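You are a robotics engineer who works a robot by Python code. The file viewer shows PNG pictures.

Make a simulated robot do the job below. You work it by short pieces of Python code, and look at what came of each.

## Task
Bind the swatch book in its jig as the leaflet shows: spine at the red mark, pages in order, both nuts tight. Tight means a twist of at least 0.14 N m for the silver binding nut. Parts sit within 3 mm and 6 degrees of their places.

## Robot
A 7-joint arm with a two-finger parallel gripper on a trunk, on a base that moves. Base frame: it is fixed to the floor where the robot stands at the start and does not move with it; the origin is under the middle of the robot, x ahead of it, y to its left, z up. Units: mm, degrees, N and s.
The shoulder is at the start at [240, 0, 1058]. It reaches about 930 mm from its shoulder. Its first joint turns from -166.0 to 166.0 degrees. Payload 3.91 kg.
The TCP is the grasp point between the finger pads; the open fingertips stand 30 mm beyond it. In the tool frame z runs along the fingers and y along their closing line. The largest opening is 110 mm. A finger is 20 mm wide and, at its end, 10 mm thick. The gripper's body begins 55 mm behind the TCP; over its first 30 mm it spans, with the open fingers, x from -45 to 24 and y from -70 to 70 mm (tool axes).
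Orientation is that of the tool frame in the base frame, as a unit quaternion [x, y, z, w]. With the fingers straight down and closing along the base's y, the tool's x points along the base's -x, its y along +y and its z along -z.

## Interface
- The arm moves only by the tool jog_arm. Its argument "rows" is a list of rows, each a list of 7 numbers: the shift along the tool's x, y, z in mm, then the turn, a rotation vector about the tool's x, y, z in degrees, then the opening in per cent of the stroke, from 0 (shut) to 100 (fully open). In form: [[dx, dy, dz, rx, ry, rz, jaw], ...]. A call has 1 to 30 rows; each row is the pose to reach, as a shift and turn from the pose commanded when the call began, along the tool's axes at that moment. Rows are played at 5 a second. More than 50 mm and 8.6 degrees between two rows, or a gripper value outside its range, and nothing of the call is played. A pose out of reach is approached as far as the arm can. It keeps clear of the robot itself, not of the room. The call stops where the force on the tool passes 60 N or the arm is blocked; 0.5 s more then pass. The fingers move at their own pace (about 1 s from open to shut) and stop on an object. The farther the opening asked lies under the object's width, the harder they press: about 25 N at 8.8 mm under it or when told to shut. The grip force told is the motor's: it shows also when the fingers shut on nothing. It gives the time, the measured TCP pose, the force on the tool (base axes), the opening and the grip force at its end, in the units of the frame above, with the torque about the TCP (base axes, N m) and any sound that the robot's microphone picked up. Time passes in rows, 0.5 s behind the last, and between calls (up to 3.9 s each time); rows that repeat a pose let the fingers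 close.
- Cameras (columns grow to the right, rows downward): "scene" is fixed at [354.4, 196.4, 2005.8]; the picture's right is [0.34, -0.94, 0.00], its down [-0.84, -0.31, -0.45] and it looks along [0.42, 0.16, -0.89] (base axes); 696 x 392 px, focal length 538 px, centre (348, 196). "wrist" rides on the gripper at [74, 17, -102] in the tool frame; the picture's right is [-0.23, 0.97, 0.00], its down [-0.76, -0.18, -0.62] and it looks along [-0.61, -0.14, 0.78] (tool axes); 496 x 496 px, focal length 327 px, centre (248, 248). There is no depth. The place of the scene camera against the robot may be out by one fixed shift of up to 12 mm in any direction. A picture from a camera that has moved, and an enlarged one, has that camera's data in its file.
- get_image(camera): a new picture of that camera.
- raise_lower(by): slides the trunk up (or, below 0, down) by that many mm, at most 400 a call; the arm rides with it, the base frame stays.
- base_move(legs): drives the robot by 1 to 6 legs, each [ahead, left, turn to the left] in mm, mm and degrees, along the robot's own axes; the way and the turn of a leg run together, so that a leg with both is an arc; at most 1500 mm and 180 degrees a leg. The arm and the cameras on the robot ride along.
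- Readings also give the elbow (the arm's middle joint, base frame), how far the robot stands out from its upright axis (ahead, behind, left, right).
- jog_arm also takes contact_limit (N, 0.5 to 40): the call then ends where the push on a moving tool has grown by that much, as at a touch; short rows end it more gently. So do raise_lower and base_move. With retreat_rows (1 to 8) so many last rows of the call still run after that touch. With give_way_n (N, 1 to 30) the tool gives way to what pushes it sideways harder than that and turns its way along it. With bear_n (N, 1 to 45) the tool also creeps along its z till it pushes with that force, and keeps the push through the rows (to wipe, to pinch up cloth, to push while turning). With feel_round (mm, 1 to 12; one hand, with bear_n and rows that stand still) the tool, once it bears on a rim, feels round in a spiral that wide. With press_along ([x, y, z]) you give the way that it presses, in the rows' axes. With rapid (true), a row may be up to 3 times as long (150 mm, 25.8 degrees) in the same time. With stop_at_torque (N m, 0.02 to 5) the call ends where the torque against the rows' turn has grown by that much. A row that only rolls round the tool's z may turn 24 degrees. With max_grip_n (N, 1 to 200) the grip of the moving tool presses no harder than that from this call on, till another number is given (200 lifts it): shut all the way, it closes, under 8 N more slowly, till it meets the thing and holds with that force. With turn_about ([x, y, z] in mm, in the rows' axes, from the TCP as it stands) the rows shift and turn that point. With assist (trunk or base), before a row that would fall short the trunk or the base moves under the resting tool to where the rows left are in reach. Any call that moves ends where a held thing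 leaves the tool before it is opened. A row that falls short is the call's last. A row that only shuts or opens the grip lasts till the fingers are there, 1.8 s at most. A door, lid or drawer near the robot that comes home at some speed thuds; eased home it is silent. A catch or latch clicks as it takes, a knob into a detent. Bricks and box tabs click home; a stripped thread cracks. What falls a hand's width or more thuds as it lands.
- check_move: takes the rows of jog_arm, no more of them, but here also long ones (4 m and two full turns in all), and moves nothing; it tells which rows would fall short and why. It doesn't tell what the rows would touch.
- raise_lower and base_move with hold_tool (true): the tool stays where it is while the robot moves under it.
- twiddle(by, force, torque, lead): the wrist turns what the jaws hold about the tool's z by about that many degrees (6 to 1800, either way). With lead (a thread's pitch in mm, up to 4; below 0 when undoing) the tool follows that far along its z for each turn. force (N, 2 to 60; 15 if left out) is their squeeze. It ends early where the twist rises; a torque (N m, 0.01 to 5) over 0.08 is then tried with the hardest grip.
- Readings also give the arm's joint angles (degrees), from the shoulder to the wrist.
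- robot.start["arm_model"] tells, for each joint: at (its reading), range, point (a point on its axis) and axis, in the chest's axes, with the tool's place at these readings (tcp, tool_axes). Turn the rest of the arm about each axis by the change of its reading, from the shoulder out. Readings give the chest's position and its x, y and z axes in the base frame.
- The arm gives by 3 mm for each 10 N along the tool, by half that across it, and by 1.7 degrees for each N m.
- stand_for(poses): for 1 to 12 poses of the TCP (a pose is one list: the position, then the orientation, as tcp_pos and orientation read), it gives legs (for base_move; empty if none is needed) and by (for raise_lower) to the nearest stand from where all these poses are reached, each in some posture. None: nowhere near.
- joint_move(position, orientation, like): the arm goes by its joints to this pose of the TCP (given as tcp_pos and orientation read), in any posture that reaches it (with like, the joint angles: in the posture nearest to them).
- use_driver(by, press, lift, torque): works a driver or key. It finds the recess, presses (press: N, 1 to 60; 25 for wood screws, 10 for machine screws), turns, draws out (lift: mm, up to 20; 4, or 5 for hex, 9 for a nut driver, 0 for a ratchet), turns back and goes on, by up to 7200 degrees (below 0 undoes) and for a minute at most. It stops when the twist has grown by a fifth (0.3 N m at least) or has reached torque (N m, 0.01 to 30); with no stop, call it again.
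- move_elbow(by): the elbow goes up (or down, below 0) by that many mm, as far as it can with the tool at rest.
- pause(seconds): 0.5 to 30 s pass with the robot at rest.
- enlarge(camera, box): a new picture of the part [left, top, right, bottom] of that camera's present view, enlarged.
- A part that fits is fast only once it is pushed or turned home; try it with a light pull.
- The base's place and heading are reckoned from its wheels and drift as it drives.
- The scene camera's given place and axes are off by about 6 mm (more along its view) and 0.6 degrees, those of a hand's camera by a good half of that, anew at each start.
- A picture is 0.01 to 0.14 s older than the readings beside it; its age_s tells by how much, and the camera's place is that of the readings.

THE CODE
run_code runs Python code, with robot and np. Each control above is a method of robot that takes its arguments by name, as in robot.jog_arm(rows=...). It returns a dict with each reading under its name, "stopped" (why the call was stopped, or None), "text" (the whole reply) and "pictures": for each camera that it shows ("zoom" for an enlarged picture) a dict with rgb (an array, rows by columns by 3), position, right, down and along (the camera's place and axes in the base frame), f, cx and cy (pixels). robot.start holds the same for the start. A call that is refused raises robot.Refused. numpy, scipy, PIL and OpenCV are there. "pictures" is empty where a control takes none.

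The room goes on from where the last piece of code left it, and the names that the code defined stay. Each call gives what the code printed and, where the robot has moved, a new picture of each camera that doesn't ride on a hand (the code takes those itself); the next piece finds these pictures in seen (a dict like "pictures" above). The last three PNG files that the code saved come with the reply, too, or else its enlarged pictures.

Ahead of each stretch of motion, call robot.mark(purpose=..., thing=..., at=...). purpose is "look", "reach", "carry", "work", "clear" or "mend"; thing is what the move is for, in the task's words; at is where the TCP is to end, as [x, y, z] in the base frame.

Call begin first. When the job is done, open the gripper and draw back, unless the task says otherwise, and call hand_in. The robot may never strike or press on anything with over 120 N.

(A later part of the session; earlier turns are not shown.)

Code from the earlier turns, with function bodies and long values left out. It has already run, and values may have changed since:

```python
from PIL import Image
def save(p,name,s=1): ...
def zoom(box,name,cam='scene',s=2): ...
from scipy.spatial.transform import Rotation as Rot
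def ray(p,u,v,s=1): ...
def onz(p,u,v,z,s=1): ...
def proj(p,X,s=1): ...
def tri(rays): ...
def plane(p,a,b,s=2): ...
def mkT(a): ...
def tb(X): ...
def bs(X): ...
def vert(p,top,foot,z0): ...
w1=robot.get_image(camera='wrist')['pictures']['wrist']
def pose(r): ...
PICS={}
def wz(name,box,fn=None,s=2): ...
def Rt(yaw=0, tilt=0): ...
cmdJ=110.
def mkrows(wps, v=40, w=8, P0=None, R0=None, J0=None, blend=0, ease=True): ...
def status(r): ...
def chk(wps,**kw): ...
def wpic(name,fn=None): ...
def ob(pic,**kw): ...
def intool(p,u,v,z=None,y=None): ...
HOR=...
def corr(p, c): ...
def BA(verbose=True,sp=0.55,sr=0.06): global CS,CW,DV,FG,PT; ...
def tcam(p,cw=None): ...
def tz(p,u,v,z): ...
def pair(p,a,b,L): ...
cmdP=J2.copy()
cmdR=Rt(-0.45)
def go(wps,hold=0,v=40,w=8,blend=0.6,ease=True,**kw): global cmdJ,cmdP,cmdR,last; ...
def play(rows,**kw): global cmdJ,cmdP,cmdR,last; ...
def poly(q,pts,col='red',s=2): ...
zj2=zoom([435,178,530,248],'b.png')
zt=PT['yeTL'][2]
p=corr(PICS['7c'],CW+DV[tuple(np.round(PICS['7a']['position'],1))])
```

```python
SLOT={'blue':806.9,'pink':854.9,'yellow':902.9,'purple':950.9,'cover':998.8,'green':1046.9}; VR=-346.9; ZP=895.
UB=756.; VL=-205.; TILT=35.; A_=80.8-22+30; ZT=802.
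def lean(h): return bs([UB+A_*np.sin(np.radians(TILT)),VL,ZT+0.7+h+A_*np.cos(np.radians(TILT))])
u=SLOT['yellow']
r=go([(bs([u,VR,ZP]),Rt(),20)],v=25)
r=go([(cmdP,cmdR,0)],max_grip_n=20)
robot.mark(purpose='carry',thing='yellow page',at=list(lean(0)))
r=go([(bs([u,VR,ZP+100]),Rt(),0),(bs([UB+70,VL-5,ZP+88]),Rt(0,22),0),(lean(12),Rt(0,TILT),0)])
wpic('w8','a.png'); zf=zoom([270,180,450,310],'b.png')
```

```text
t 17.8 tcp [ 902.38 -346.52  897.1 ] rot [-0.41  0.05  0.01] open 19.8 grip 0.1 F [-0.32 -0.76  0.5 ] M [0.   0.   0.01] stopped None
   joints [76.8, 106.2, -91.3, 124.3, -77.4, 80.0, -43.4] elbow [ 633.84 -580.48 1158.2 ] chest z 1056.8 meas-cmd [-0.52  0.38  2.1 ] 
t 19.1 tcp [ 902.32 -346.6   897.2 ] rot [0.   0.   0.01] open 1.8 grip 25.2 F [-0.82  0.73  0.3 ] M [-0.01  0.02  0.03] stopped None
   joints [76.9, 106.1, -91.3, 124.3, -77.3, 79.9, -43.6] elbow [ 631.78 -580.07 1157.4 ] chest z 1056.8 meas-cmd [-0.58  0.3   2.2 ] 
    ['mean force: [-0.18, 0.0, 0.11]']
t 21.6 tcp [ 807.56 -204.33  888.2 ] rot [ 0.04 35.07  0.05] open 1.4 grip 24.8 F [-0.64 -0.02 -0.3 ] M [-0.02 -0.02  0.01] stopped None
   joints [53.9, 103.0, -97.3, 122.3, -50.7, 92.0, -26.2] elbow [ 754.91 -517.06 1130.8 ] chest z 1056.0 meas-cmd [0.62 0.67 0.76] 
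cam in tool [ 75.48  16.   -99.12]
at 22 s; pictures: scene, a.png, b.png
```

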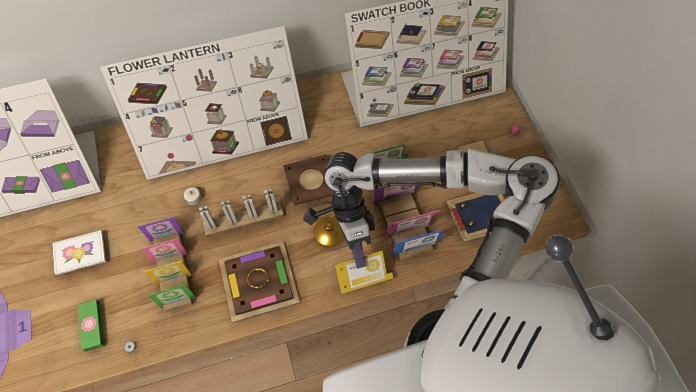

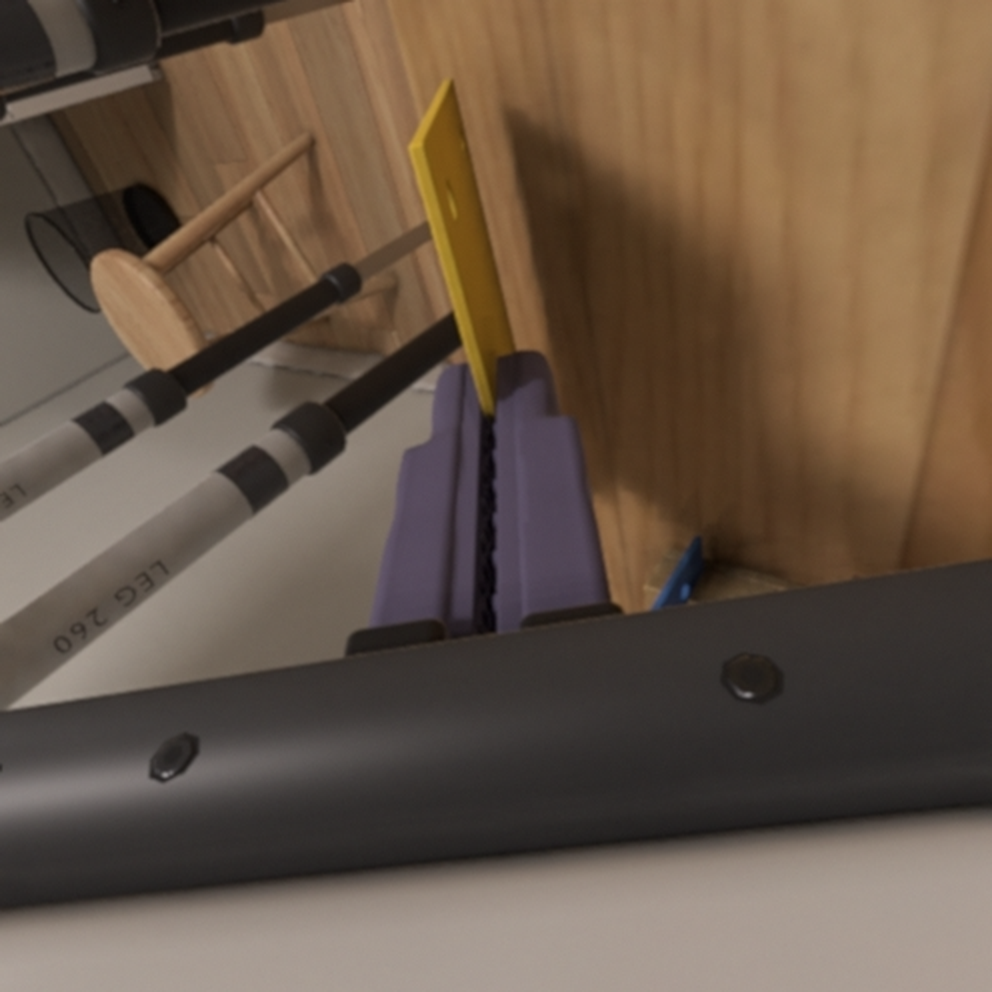

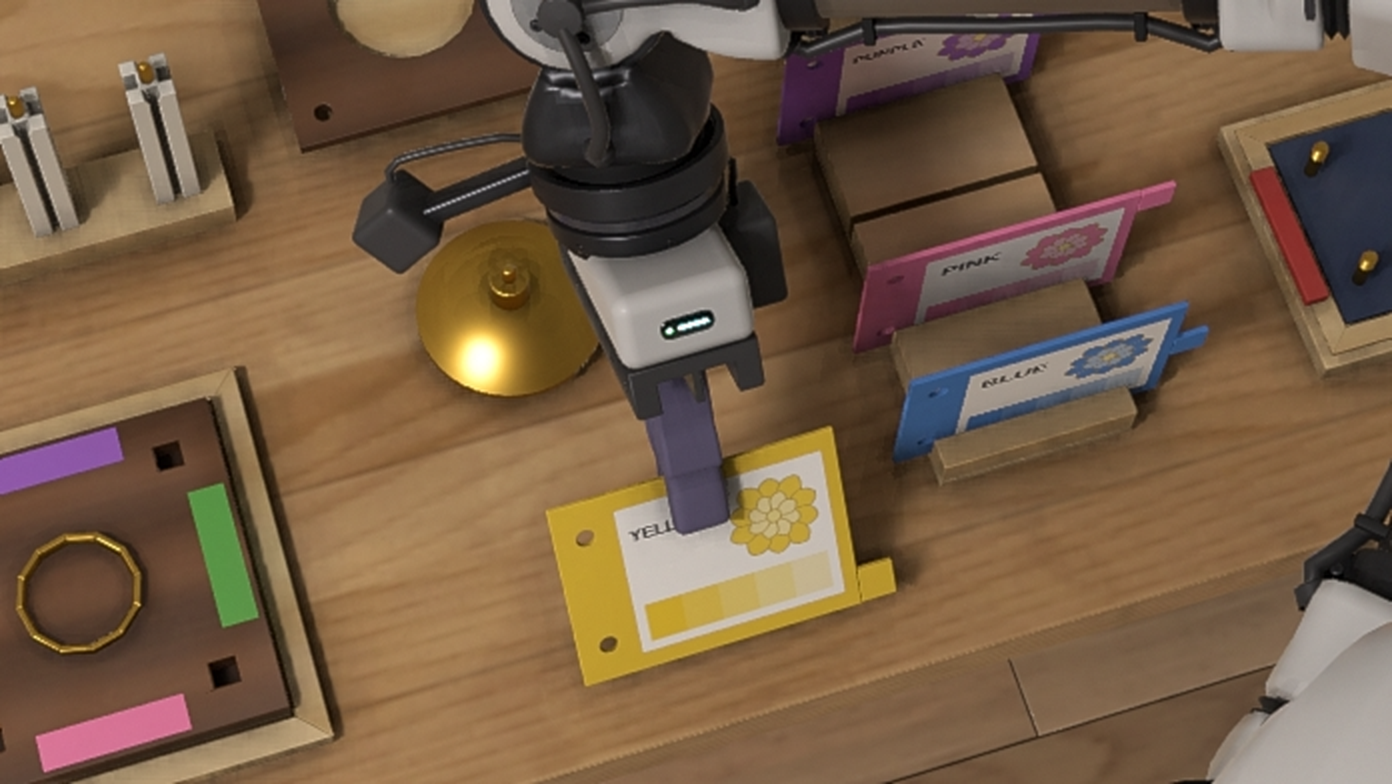

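```python
r=go([(lean(-6),Rt(0,TILT),0)],v=2.5,ease=False,contact_limit=2.5)
wpic('w9','a.png'); print(tb(cmdP), tb(lean(0)))
p=PICS['w9']; print(intool({**tcam(p),'pose':(np.zeros(3),np.eye(3))},450,79,y=0),intool({**tcam(p),'pose':(np.zeros(3),np.eye(3))},414,147,y=0))
```

```text
t 23.7 tcp [ 807.01 -204.05  875.7 ] rot [ 0.04 35.07  0.05] open 1.4 grip 25.0 F [-0.38 -0.34 -0.1 ] M [0.06 0.02 0.  ] stopped stopped in row 8: the force on the tool changed by as much as was asked; the commanded pose now lies on the row's line, as far along as the tool got
   joints [53.4, 102.7, -99.2, 122.2, -51.9, 90.7, -26.8] elbow [ 757.6  -514.94 1127.6 ] chest z 1055.5 meas-cmd [0.08 0.95 0.  ] 
cam in tool [  74.24   16.64 -101.16]
[ 806.93 -205.    875.7 ] [ 806.93 -205.    875.44]
[54.56  0.   94.98] [55.48  0.    6.58]
at 24 s; pictures: scene, a.png
```

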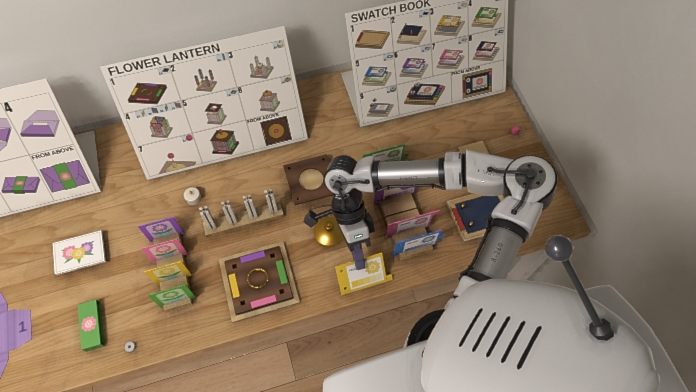

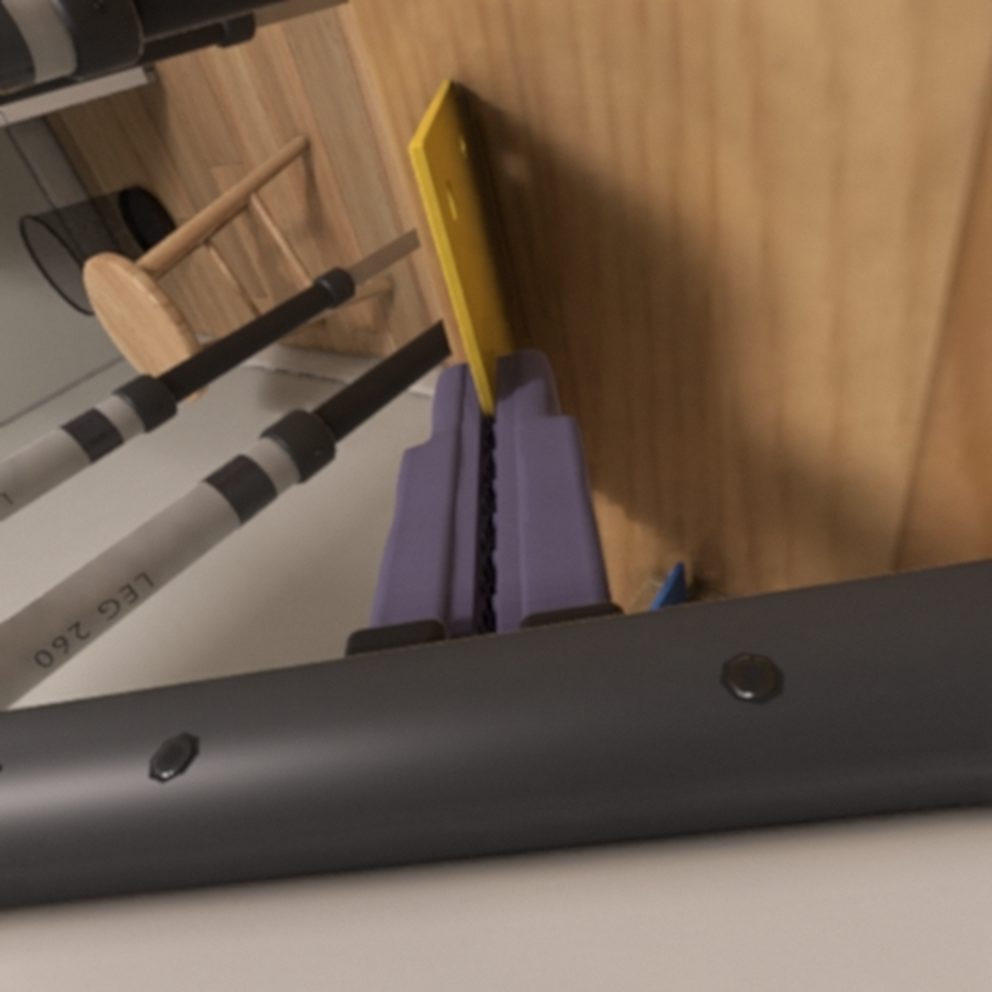

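```python
ZT=801.
def viaF(u,h,tilt,jaw,v=None):
    R=Rt(0,tilt); return (bs([u,VL if v is None else v,ZT+h])-R@np.array([0,jaw/2,30]),R,jaw)
def rows_of(wps):
    return [[float(a) for a in (*(cmdR.T@(P-cmdP)),*np.degrees(Rot.from_matrix(cmdR.T@R).as_rotvec()),np.clip(J/1.1,0,100))] for P,R,J in wps]
def laydown(hend=9,jend=98):
    P0=cmdP.copy(); R=cmdR
    F=tb(P0+R@np.array([0,55,30])); dz=F[2]-ZT-10.5
    w=[(P0,R,18),(P0,R,38),(P0,R,58),(P0+[0,0,-dz*.2],R,78),(P0+[0,0,-dz*.5],R,96),(P0+[0,0,-dz*.8],R,110),(P0+bs([1,0,-dz]),R,110),(P0+bs([4,0,-dz]),R,110)]
    uf=UB-0.5+40.5+jend/2
    w+=[viaF(F[0]+8,10.5,TILT-3,110),viaF(uf+2,11,TILT-10,108),viaF(uf+2,11,TILT-18,105),viaF(uf+1,11,TILT-26,102),viaF(uf,10,3,100),viaF(uf,hend,0,jend)]
    return w
w=laydown()
for x in w: print(tb(x[0]),tb(x[0]+x[1]@np.array([0,x[2]/2,30])),tb(x[0]+x[1]@np.array([0,-x[2]/2,30])),x[2])
robot.mark(purpose='work',thing='yellow page (lay it flat to take it by its edges)',at=list(w[-1][0]))
r=play(rows_of(w))
wpic('w10','a.png'); zf=zoom([270,180,450,310],'b.png')
```

```text
[ 806.93 -205.    875.7 ] [ 797.1  -205.    845.96] [ 782.35 -205.    856.29] 18
[ 806.93 -205.    875.7 ] [ 805.29 -205.    840.23] [ 774.16 -205.    862.02] 38
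[ 806.93 -205.    875.7 ] [ 813.48 -205.    834.49] [ 765.97 -205.    867.76] 58
[ 806.93 -205.    874.08] [ 821.67 -205.    827.14] [ 757.78 -205.    871.88] 78
[ 806.93 -205.    871.66] [ 829.05 -205.    819.55] [ 750.41 -205.    874.62] 96
[ 806.93 -205.    869.24] [ 834.78 -205.    813.12] [ 744.67 -205.    876.21] 110
[ 807.93 -205.    867.62] [ 835.78 -205.    811.5 ] [ 745.67 -205.    874.59] 110
[ 810.93 -205.    867.62] [ 838.78 -205.    811.5 ] [ 748.67 -205.    874.59] 110
[ 812.03 -205.    866.09] [ 842.78 -205.    811.5 ] [ 749.49 -205.    869.79] 110
[ 810.74 -205.    862.01] [ 847. -205.  812.] [ 749.12 -205.    857.64] 108
[ 805.57 -205.    856.04] [ 847. -205.  812.] [ 746.59 -205.    842.7 ] 105
[ 800.32 -205.    849.61] [ 846. -205.  812.] [ 745.26 -205.    827.96] 102
[ 796.64 -205.    843.58] [ 845. -205.  811.] [ 745.14 -205.    816.23] 100
[ 796. -205.  840.] [ 845. -205.  810.] [ 747. -205.  810.] 98
t 27.9 tcp [ 795.41 -203.43  840.9 ] rot [-0.2  -0.1   0.27] open 98.1 grip 0.0 F [-0.7 -0.1  0.4] M [ 0.02  0.01 -0.02] stopped None
   joints [61.2, 108.8, -98.5, 145.3, -86.0, 70.0, -7.8] elbow [ 713.58 -534.24 1166.4 ] chest z 1055.5 meas-cmd [-0.59  1.57  0.9 ] 
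cam in tool [  73.81   19.03 -100.93]
at 28 s; pictures: scene, a.png, b.png
```

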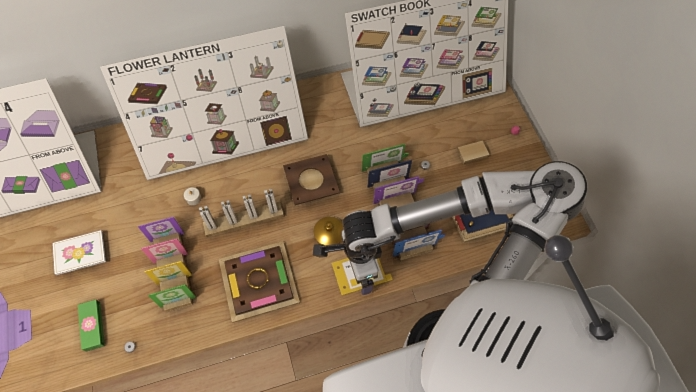

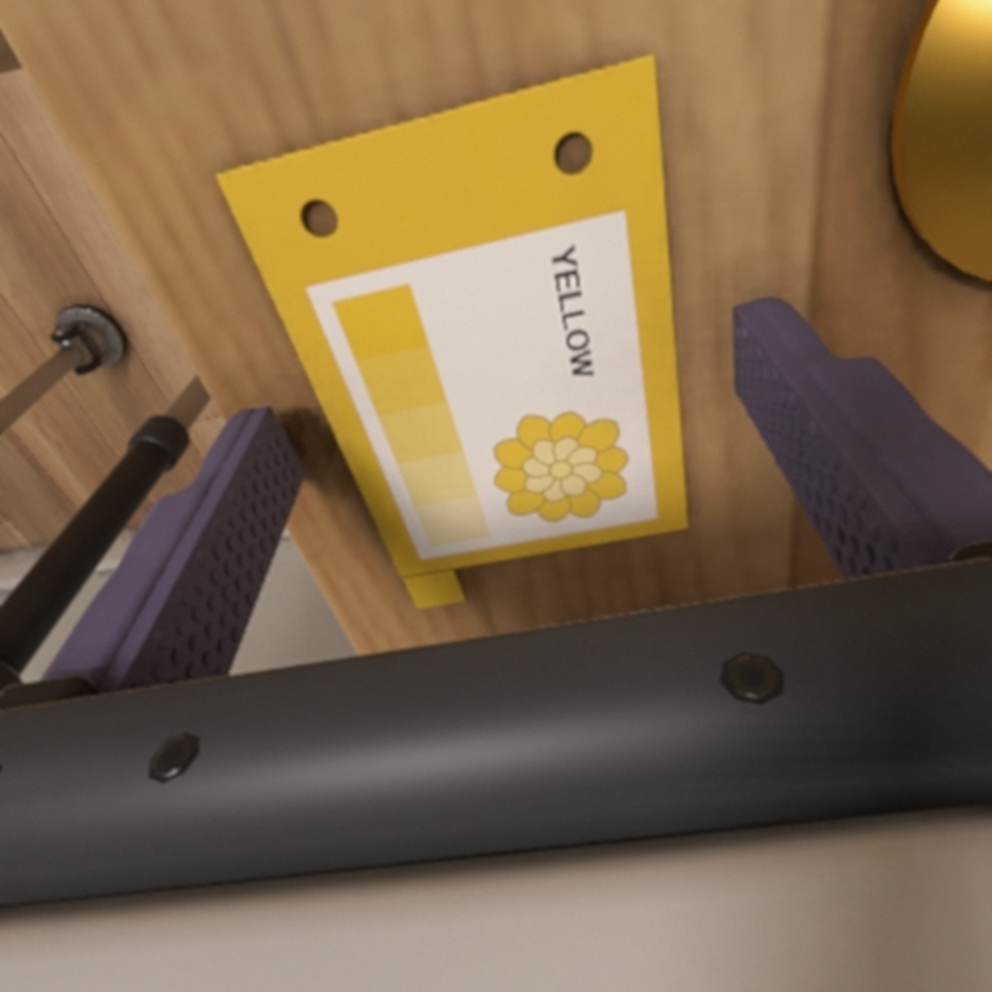

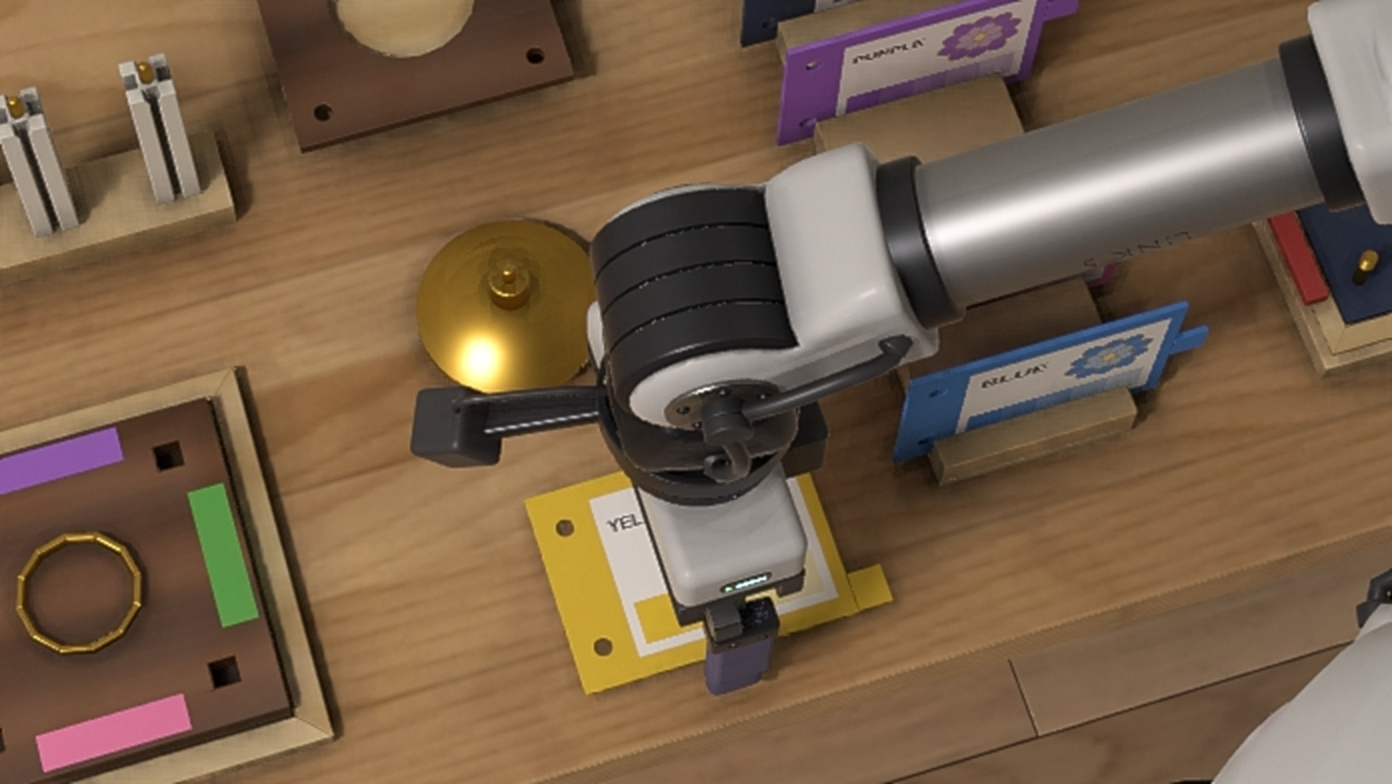

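```python
import cv2
def rect(p,z,x0,x1,y0,y1,res=10):
    # top-down view in tool axes: columns = +y, rows = -x
    q=tcam(p); ys=np.arange(y0,y1,1/res)+.5/res; xs=np.arange(x1,x0,-1/res)-.5/res
    Y,X=np.meshgrid(ys,xs); uv=proj(q,np.stack([X,Y,np.full_like(X,z)],-1))-0.5
    return cv2.remap(p['rgb'].astype('uint8'),uv[...,0].astype('f4'),uv[...,1].astype('f4'),cv2.INTER_CUBIC)
p=PICS['w10']
for z in (36,37,38,39):
    C=[tz(p,*uv,z) for uv in [(217,177),(654,57),(688,528),(400,578)]]
    print(z,np.array(C)[:,:2].ravel(),[round(np.linalg.norm(C[i]-C[(i+1)%4]),2) for i in range(4)],np.linalg.norm(tz(p,319,217.5,z)-tz(p,573,152,z)))
wz('10h',[95,10,345,260],'a.png')
```

```text
36 [ 54.52 -41.69  54.91  39.14 -53.42  39.63 -54.06 -41.72] [np.float64(80.83), np.float64(108.33), np.float64(81.35), np.float64(108.57)] 49.56880025226498
37 [ 54.39 -42.12  54.79  39.32 -54.36  39.81 -55.   -42.15] [np.float64(81.44), np.float64(109.14), np.float64(81.97), np.float64(109.39)] 49.94276901183304
38 [ 54.27 -42.55  54.67  39.5  -55.3   39.99 -55.94 -42.59] [np.float64(82.05), np.float64(109.96), np.float64(82.58), np.float64(110.21)] 50.3167377714011
39 [ 54.14 -42.98  54.54  39.68 -56.24  40.18 -56.89 -43.02] [np.float64(82.66), np.float64(110.78), np.float64(83.2), np.float64(111.03)] 50.690706530969145
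at 28 s; pictures: a.png
```

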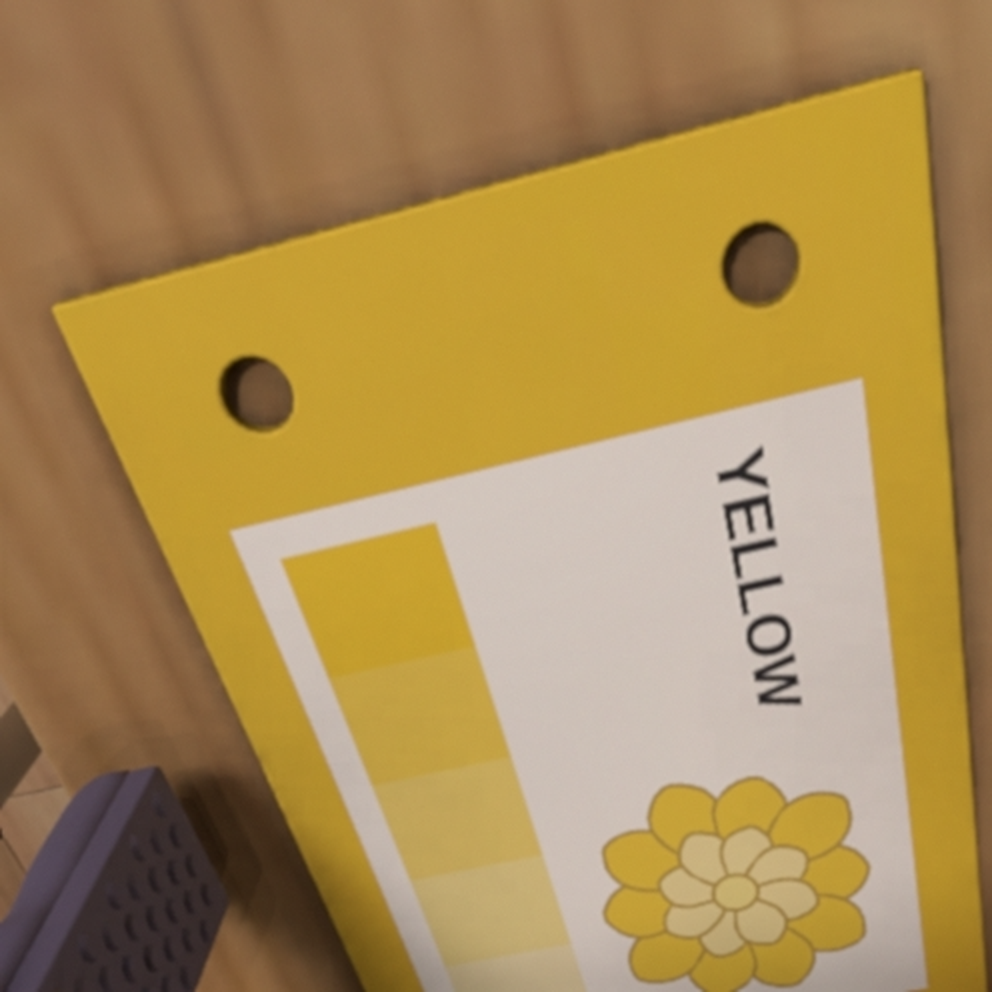

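```python
robot.mark(purpose='reach',thing='yellow page',at=list(bs([794.7,VL,ZT+30])))
r=go([(bs([794.7,VL,ZT+35]),Rt(),92),(bs([794.7,VL,ZT+27]),Rt(),92)],v=2.5,ease=False,blend=0,contact_limit=2.5)
print(tb(cmdP))
r=go([(cmdP,cmdR,60)],max_grip_n=15)
wpic('w11','a.png')
```

```text
t 29.6 tcp [ 793.82 -205.24  830.7 ] rot [-0.2  -0.1   0.27] open 92.0 grip 0.0 F [-0.3  0.1  0.8] M [ 0.    0.04 -0.01] stopped stopped in row 5: the force on the tool changed by as much as was asked; the commanded pose now lies on the row's line, as far along as the tool got
   joints [60.7, 108.1, -100.5, 145.5, -88.1, 69.4, -7.1] elbow [ 717.55 -535.94 1164.5 ] chest z 1055.5 meas-cmd [-0.88 -0.24  0.  ] 
[ 794.7 -205.   830.7]
t 30.6 tcp [ 793.74 -205.18  830.7 ] rot [-0.2  -0.1   0.27] open 81.5 grip 13.7 F [ 0.4  0.2 -0.8] M [0.03 0.02 0.  ] stopped None
   joints [60.7, 108.1, -100.5, 145.5, -88.1, 69.4, -7.1] elbow [ 717.55 -535.94 1164.5 ] chest z 1055.5 meas-cmd [-0.96 -0.18  0.  ] 
    ['mean force: [0.15, 0.02, -0.14]']
cam in tool [  73.69   18.69 -101.43]
at 31 s; pictures: scene, a.png
```

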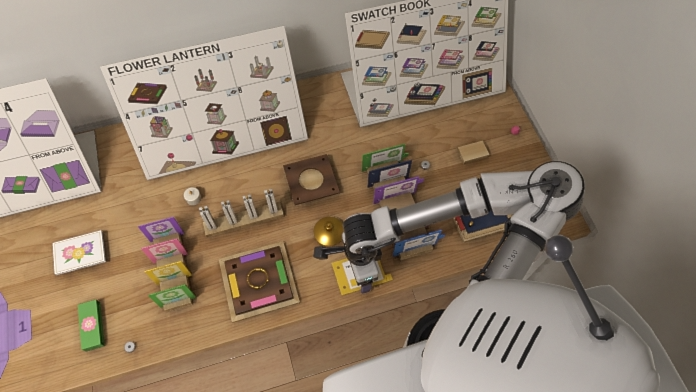

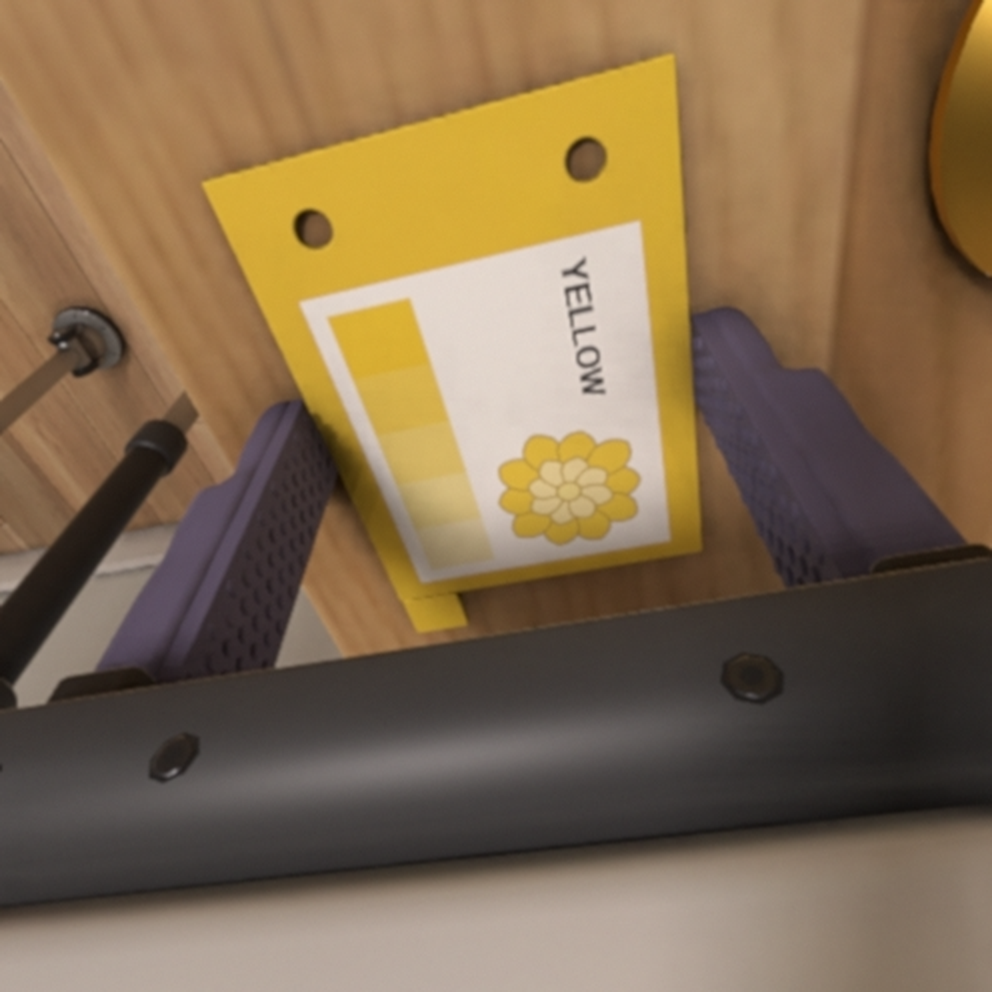

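```python
ZT=800.7
p=PICS['w11']; print(pair(p,(313,229),(586,159),50.0))
UJ,VJ=846.7,-536.0
robot.mark(purpose='carry',thing='yellow page',at=list(bs([UJ,VJ,848])))
def carry(zh=873.5,du=0,dv=0,yaw=0):
    c=tb(cmdP)
    return go([(bs([c[0],c[1],938]),Rt(),cmdJ),(bs([UJ-8,VJ+45,938]),Rt(yaw),cmdJ),(bs([UJ+du,VJ+dv,zh+22]),Rt(yaw),cmdJ),(bs([UJ+du,VJ+dv,zh]),Rt(yaw),cmdJ)],v=38)
r=carry()
wpic('w12','a.png'); wz('12h',[120,40,330,250],'b.png')
```

```text
(array([43.88,  0.03, 26.89]), np.float64(-0.28276366236084705))
t 33.8 tcp [ 845.47 -535.05  872.2 ] rot [0.   0.   0.27] open 81.5 grip 13.6 F [-0.24  0.18 -0.8 ] M [0.01 0.01 0.06] stopped None
   joints [99.9, 96.1, -90.3, 117.5, -84.7, 86.9, -72.5] elbow [ 493.56 -612.03 1093.6 ] chest z 1055.8 meas-cmd [-1.23  0.95 -1.3 ] 
cam in tool [  74.33   18.97 -103.6 ]
at 34 s; pictures: scene, a.png, b.png
```

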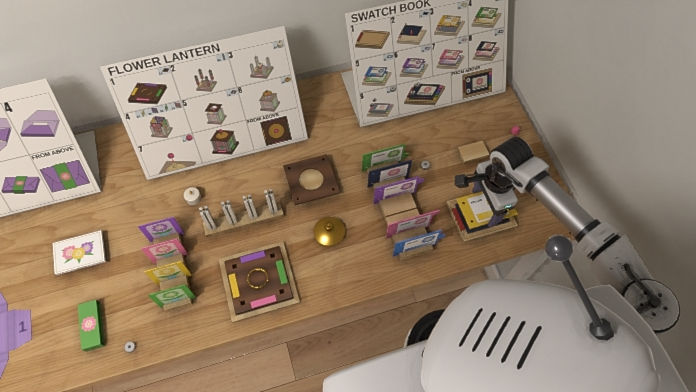

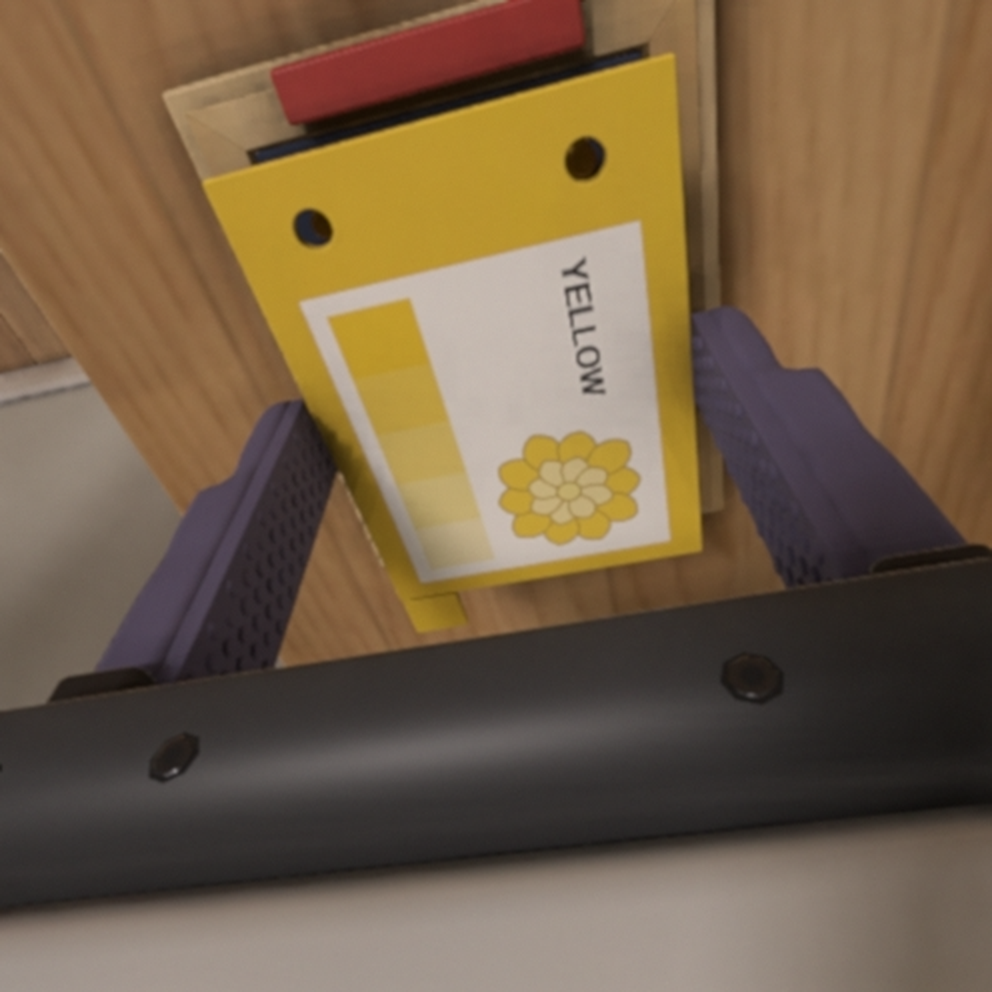

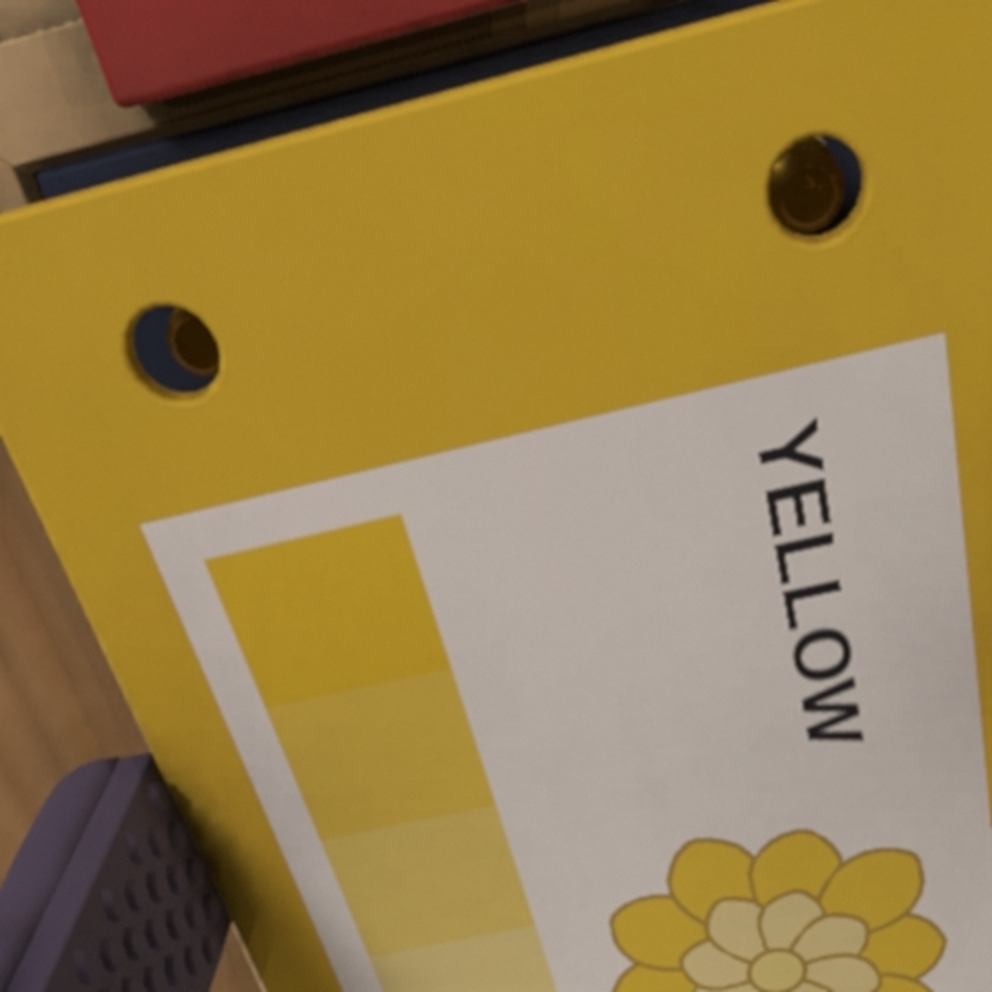

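```python
def holes(tag,zs=27.3,x=43.7):
    out=[]
    for s in (-1,1):
        c=proj(tcam(w1),[x,s*25,zs]); c=np.round(c); p=wz(f'{tag}{s}',[c[0]-25,c[1]-25,c[0]+25,c[1]+25]); out.append(p)
    im=np.hstack([np.clip(255*(o['rgb']/255.)**0.6,0,255) for o in out]).astype('uint8')
    Image.fromarray(im).resize((1488,744),Image.LANCZOS).save('h.png')
    return out
H=holes('12h')
def t3(H,uv,z):
    u,v=uv; i=int(u>=744); return onz(tcam(H[i]),u-744*i,v,z,1.5)
def pair3(H,a,b,L=50.0):
    from scipy.optimize import brentq
    z=brentq(lambda z: np.linalg.norm(t3(H,a,z)-t3(H,b,z))-L,-50,200); A,B=t3(H,a,z),t3(H,b,z); return (A+B)/2,np.degrees(np.arctan2(-(B-A)[0],(B-A)[1]))
print(pair(PICS['12h'],(174,351),(816,187),50),pair(PICS['12h'],(199,343),(811,192),50))
print(pair(PICS['w12'],(247,151),(649,44),84.3))
```

```text
(array([43.76, -0.01, 27.49]), np.float64(-0.2344053862600889)) (array([42.25,  0.07, 34.05]), np.float64(0.1949351828859908))
(array([54.87, -0.02, 57.09]), np.float64(0.2759886739424204))
at 34 s; pictures: h.png
```

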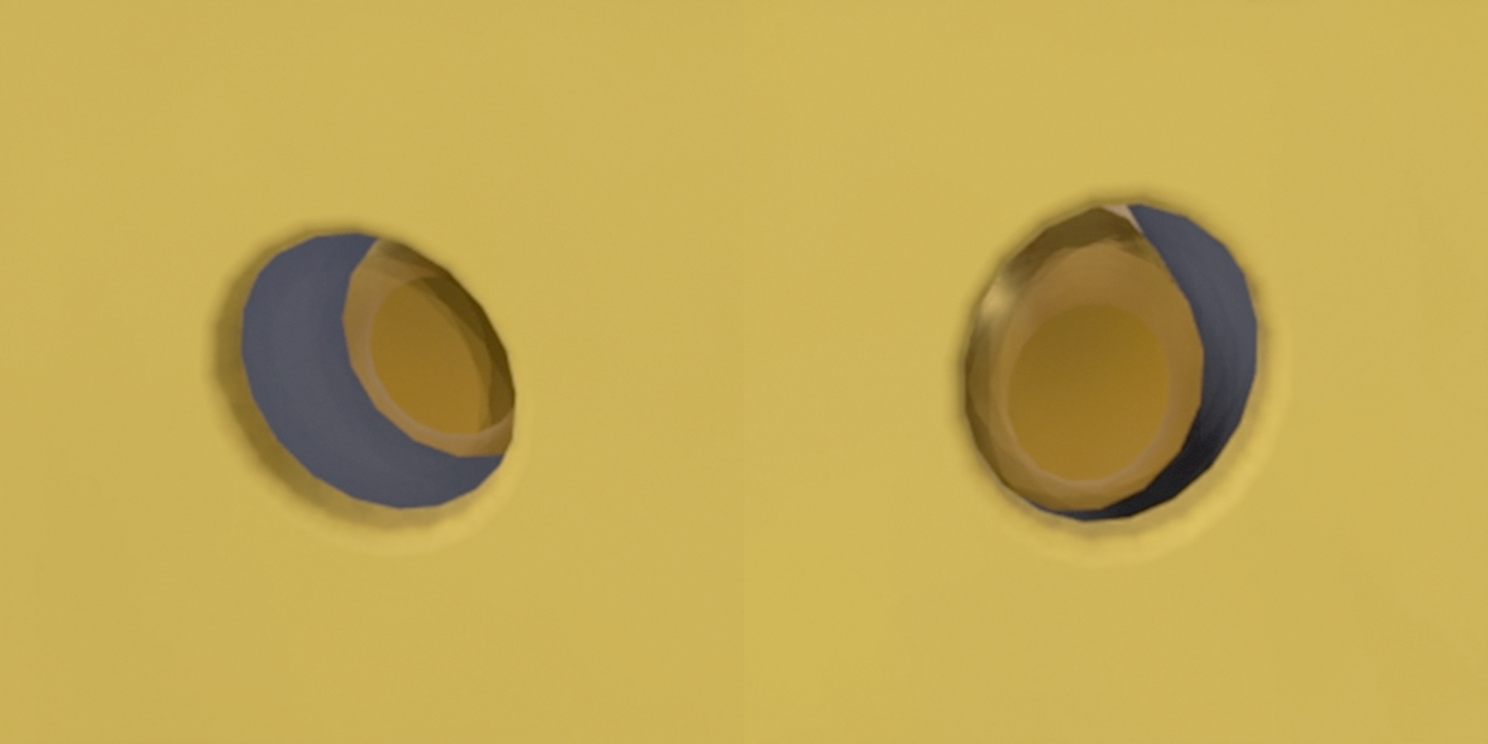

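```python
h=pair3(H,(365,390),(1123,380)); q=pair3(H,(447,356),(1088.5,392)); print(h,q)
def fix(h,q):
    da=q[1]-h[1]; Rz=Rot.from_euler('z',da,degrees=True).as_matrix(); d=q[0]-Rz@h[0]; d[2]=0
    print('shift tool',d,'turn',da); return cmdP+cmdR@d, cmdR@Rz
P1,R1=fix(h,q)
gap=q[0][2]-h[0][2]-2.4; print('gap',gap)
r=go([(P1+[0,0,-(gap-1.5)],R1,cmdJ)],v=5,ease=False)
H=holes('13h'); print(tb(cmdP))
```

```text
(array([43.69,  0.11, 26.41]), np.float64(-0.144857250106381)) (array([42.03, -0.13, 34.43]), np.float64(0.2911308663727845))
shift tool [-1.66 -0.56  0.  ] turn 0.4359881164791655
gap 5.614307452385665
t 34.4 tcp [ 846.07 -537.11  868.6 ] rot [ 0.    0.   -0.35] open 81.5 grip 13.7 F [-0.5 -0.   0.4] M [-0.02  0.02 -0.01] stopped None
   joints [100.0, 95.8, -90.8, 117.3, -85.2, 86.6, -72.2] elbow [ 491.12 -609.1  1089.4 ] chest z 1055.8 meas-cmd [-0.07  0.55 -0.79] 
[ 846.14 -537.66  869.39]
at 34 s; pictures: scene, h.png
```

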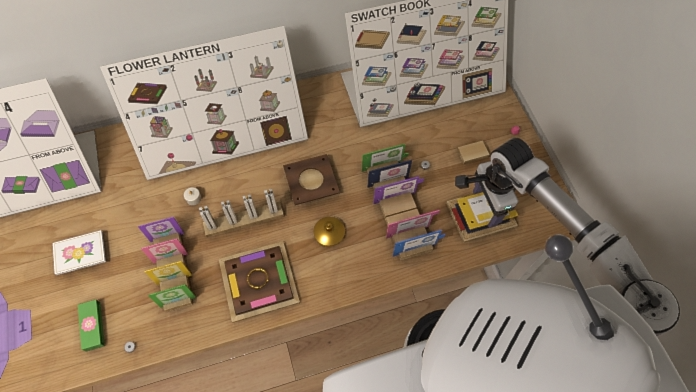

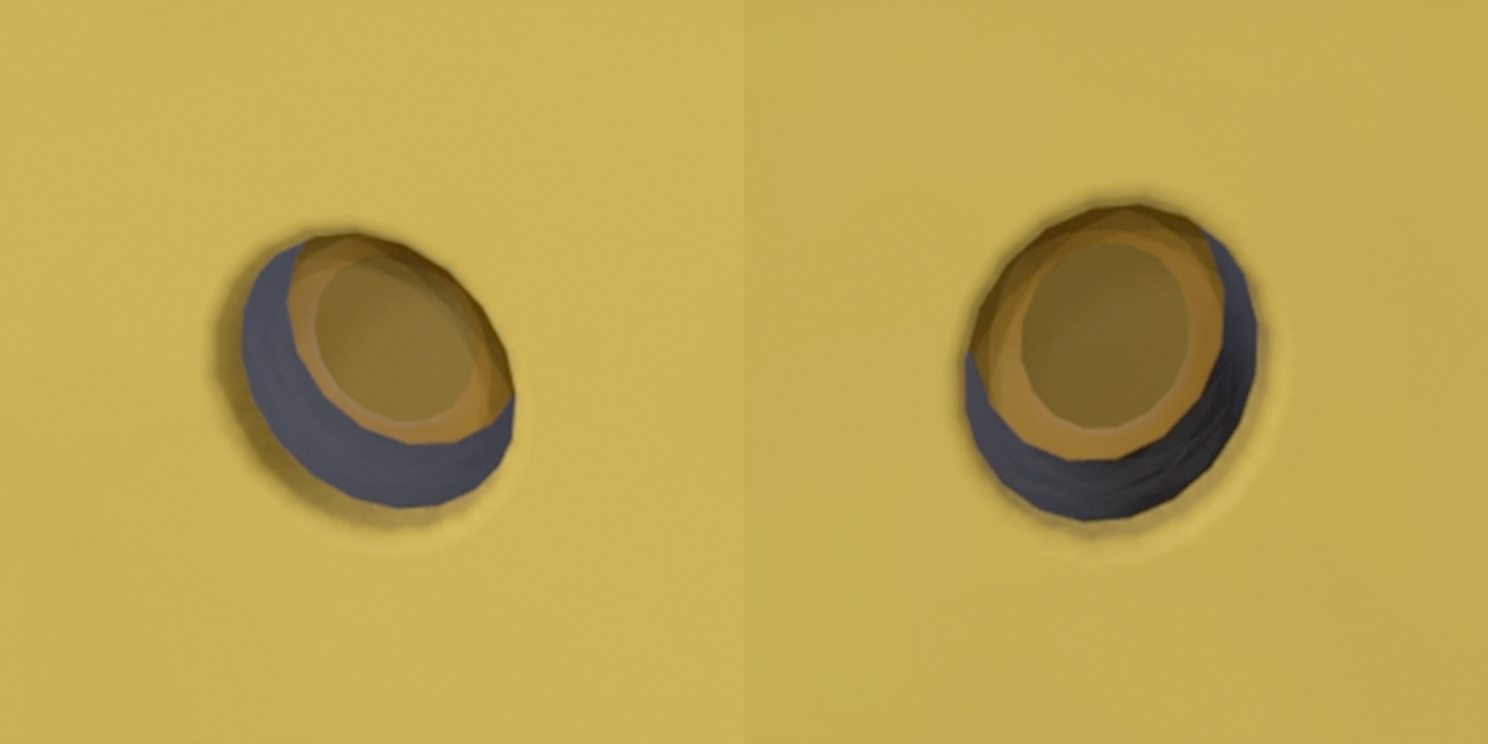

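```python
q=pair3(H,(395,340),(1105.5,336)); print(h,q)
P1,R1=fix(h,q); print(tb(P1))
if np.linalg.norm(P1-cmdP)<0.8:
    r=go([(P1+[0,0,-3],R1,cmdJ),(P1+[0,0,-26],R1,cmdJ)],v=4,ease=False,blend=0,contact_limit=2.5)
    wpic('w14','a.png')
```

```text
(array([43.69,  0.11, 26.41]), np.float64(-0.144857250106381)) (array([43.88,  0.12, 30.03]), np.float64(-0.22708633407086395))
shift tool [0.18 0.08 0.  ] turn -0.08222908396448295
[ 846.22 -537.48  869.39]
t 36.5 tcp [ 844.86 -536.22  844.8 ] rot [ 0.    0.   -0.25] open 81.5 grip 13.9 F [-0.46 -0.28 -0.7 ] M [0.01 0.02 0.  ] stopped stopped in row 7: the force on the tool changed by as much as was asked; the commanded pose now lies on the row's line, as far along as the tool got
   joints [99.8, 94.3, -93.6, 117.4, -87.8, 84.8, -72.0] elbow [ 494.08 -614.52 1081.2 ] chest z 1055.8 meas-cmd [-1.36  1.26  0.  ] 
cam in tool [  74.07   18.73 -103.8 ]
at 37 s; pictures: scene, a.png
```

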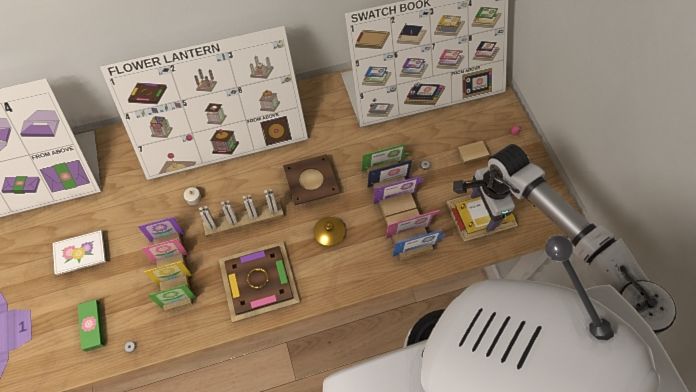

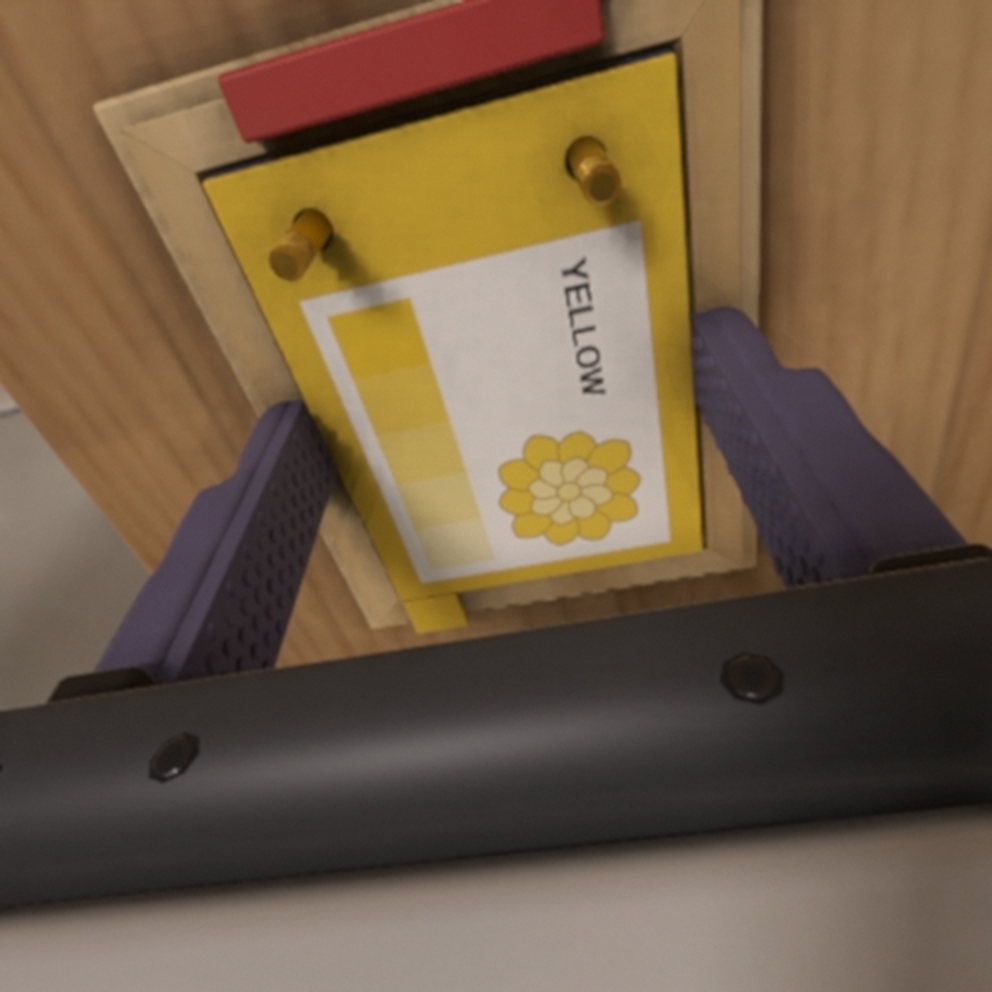

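```python
def release(name):
    robot.mark(purpose='clear',thing=name,at=list(cmdP+[0,0,35]))
    return go([(cmdP,cmdR,92)])
def reach_page(c,name):
    u=SLOT[c]; c0=tb(cmdP)
    robot.mark(purpose='reach',thing=name,at=list(bs([u,VR,ZP])))
    f=0.42
    return go([(bs([c0[0],c0[1],c0[2]+40]),cmdR,92),(bs([c0[0]+f*(u-c0[0]),-460,942]),Rt(),60),(bs([u,VR,945]),Rt(),24),(bs([u,VR,ZP+15]),Rt(),22),(bs([u,VR,ZP]),Rt(),22)],v=38)
release('yellow page'); reach_page('green','green page')
wpic('w15','a.png'); zj3=zoom([435,178,530,248],'b.png')
```

```text
t 37.3 tcp [ 844.86 -536.22  844.7 ] rot [ 0.    0.   -0.25] open 92.2 grip 0.1 F [-0.24  0.18  0.1 ] M [-0.    0.01 -0.01] stopped None
   joints [99.8, 94.3, -93.6, 117.4, -87.8, 84.8, -72.0] elbow [ 494.08 -614.52 1081.2 ] chest z 1055.8 meas-cmd [-1.36  1.26 -0.1 ] 
    ['mean force: [0.09, 0.3, 0.17]']
t 40.2 tcp [1045.82 -343.82  896.4 ] rot [-0.21  0.15 -0.14] open 22.3 grip 0.1 F [ 0.5  0.  -0.4] M [ 0.01  0.03 -0.01] stopped None
   joints [57.9, 99.4, -92.3, 95.0, -80.9, 87.2, -53.0] elbow [ 738.24 -534.21 1115.  ] chest z 1055.8 meas-cmd [-1.08  3.08  1.4 ] 
cam in tool [  72.7    17.38 -100.41]
at 40 s; pictures: scene, a.png, b.png
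```

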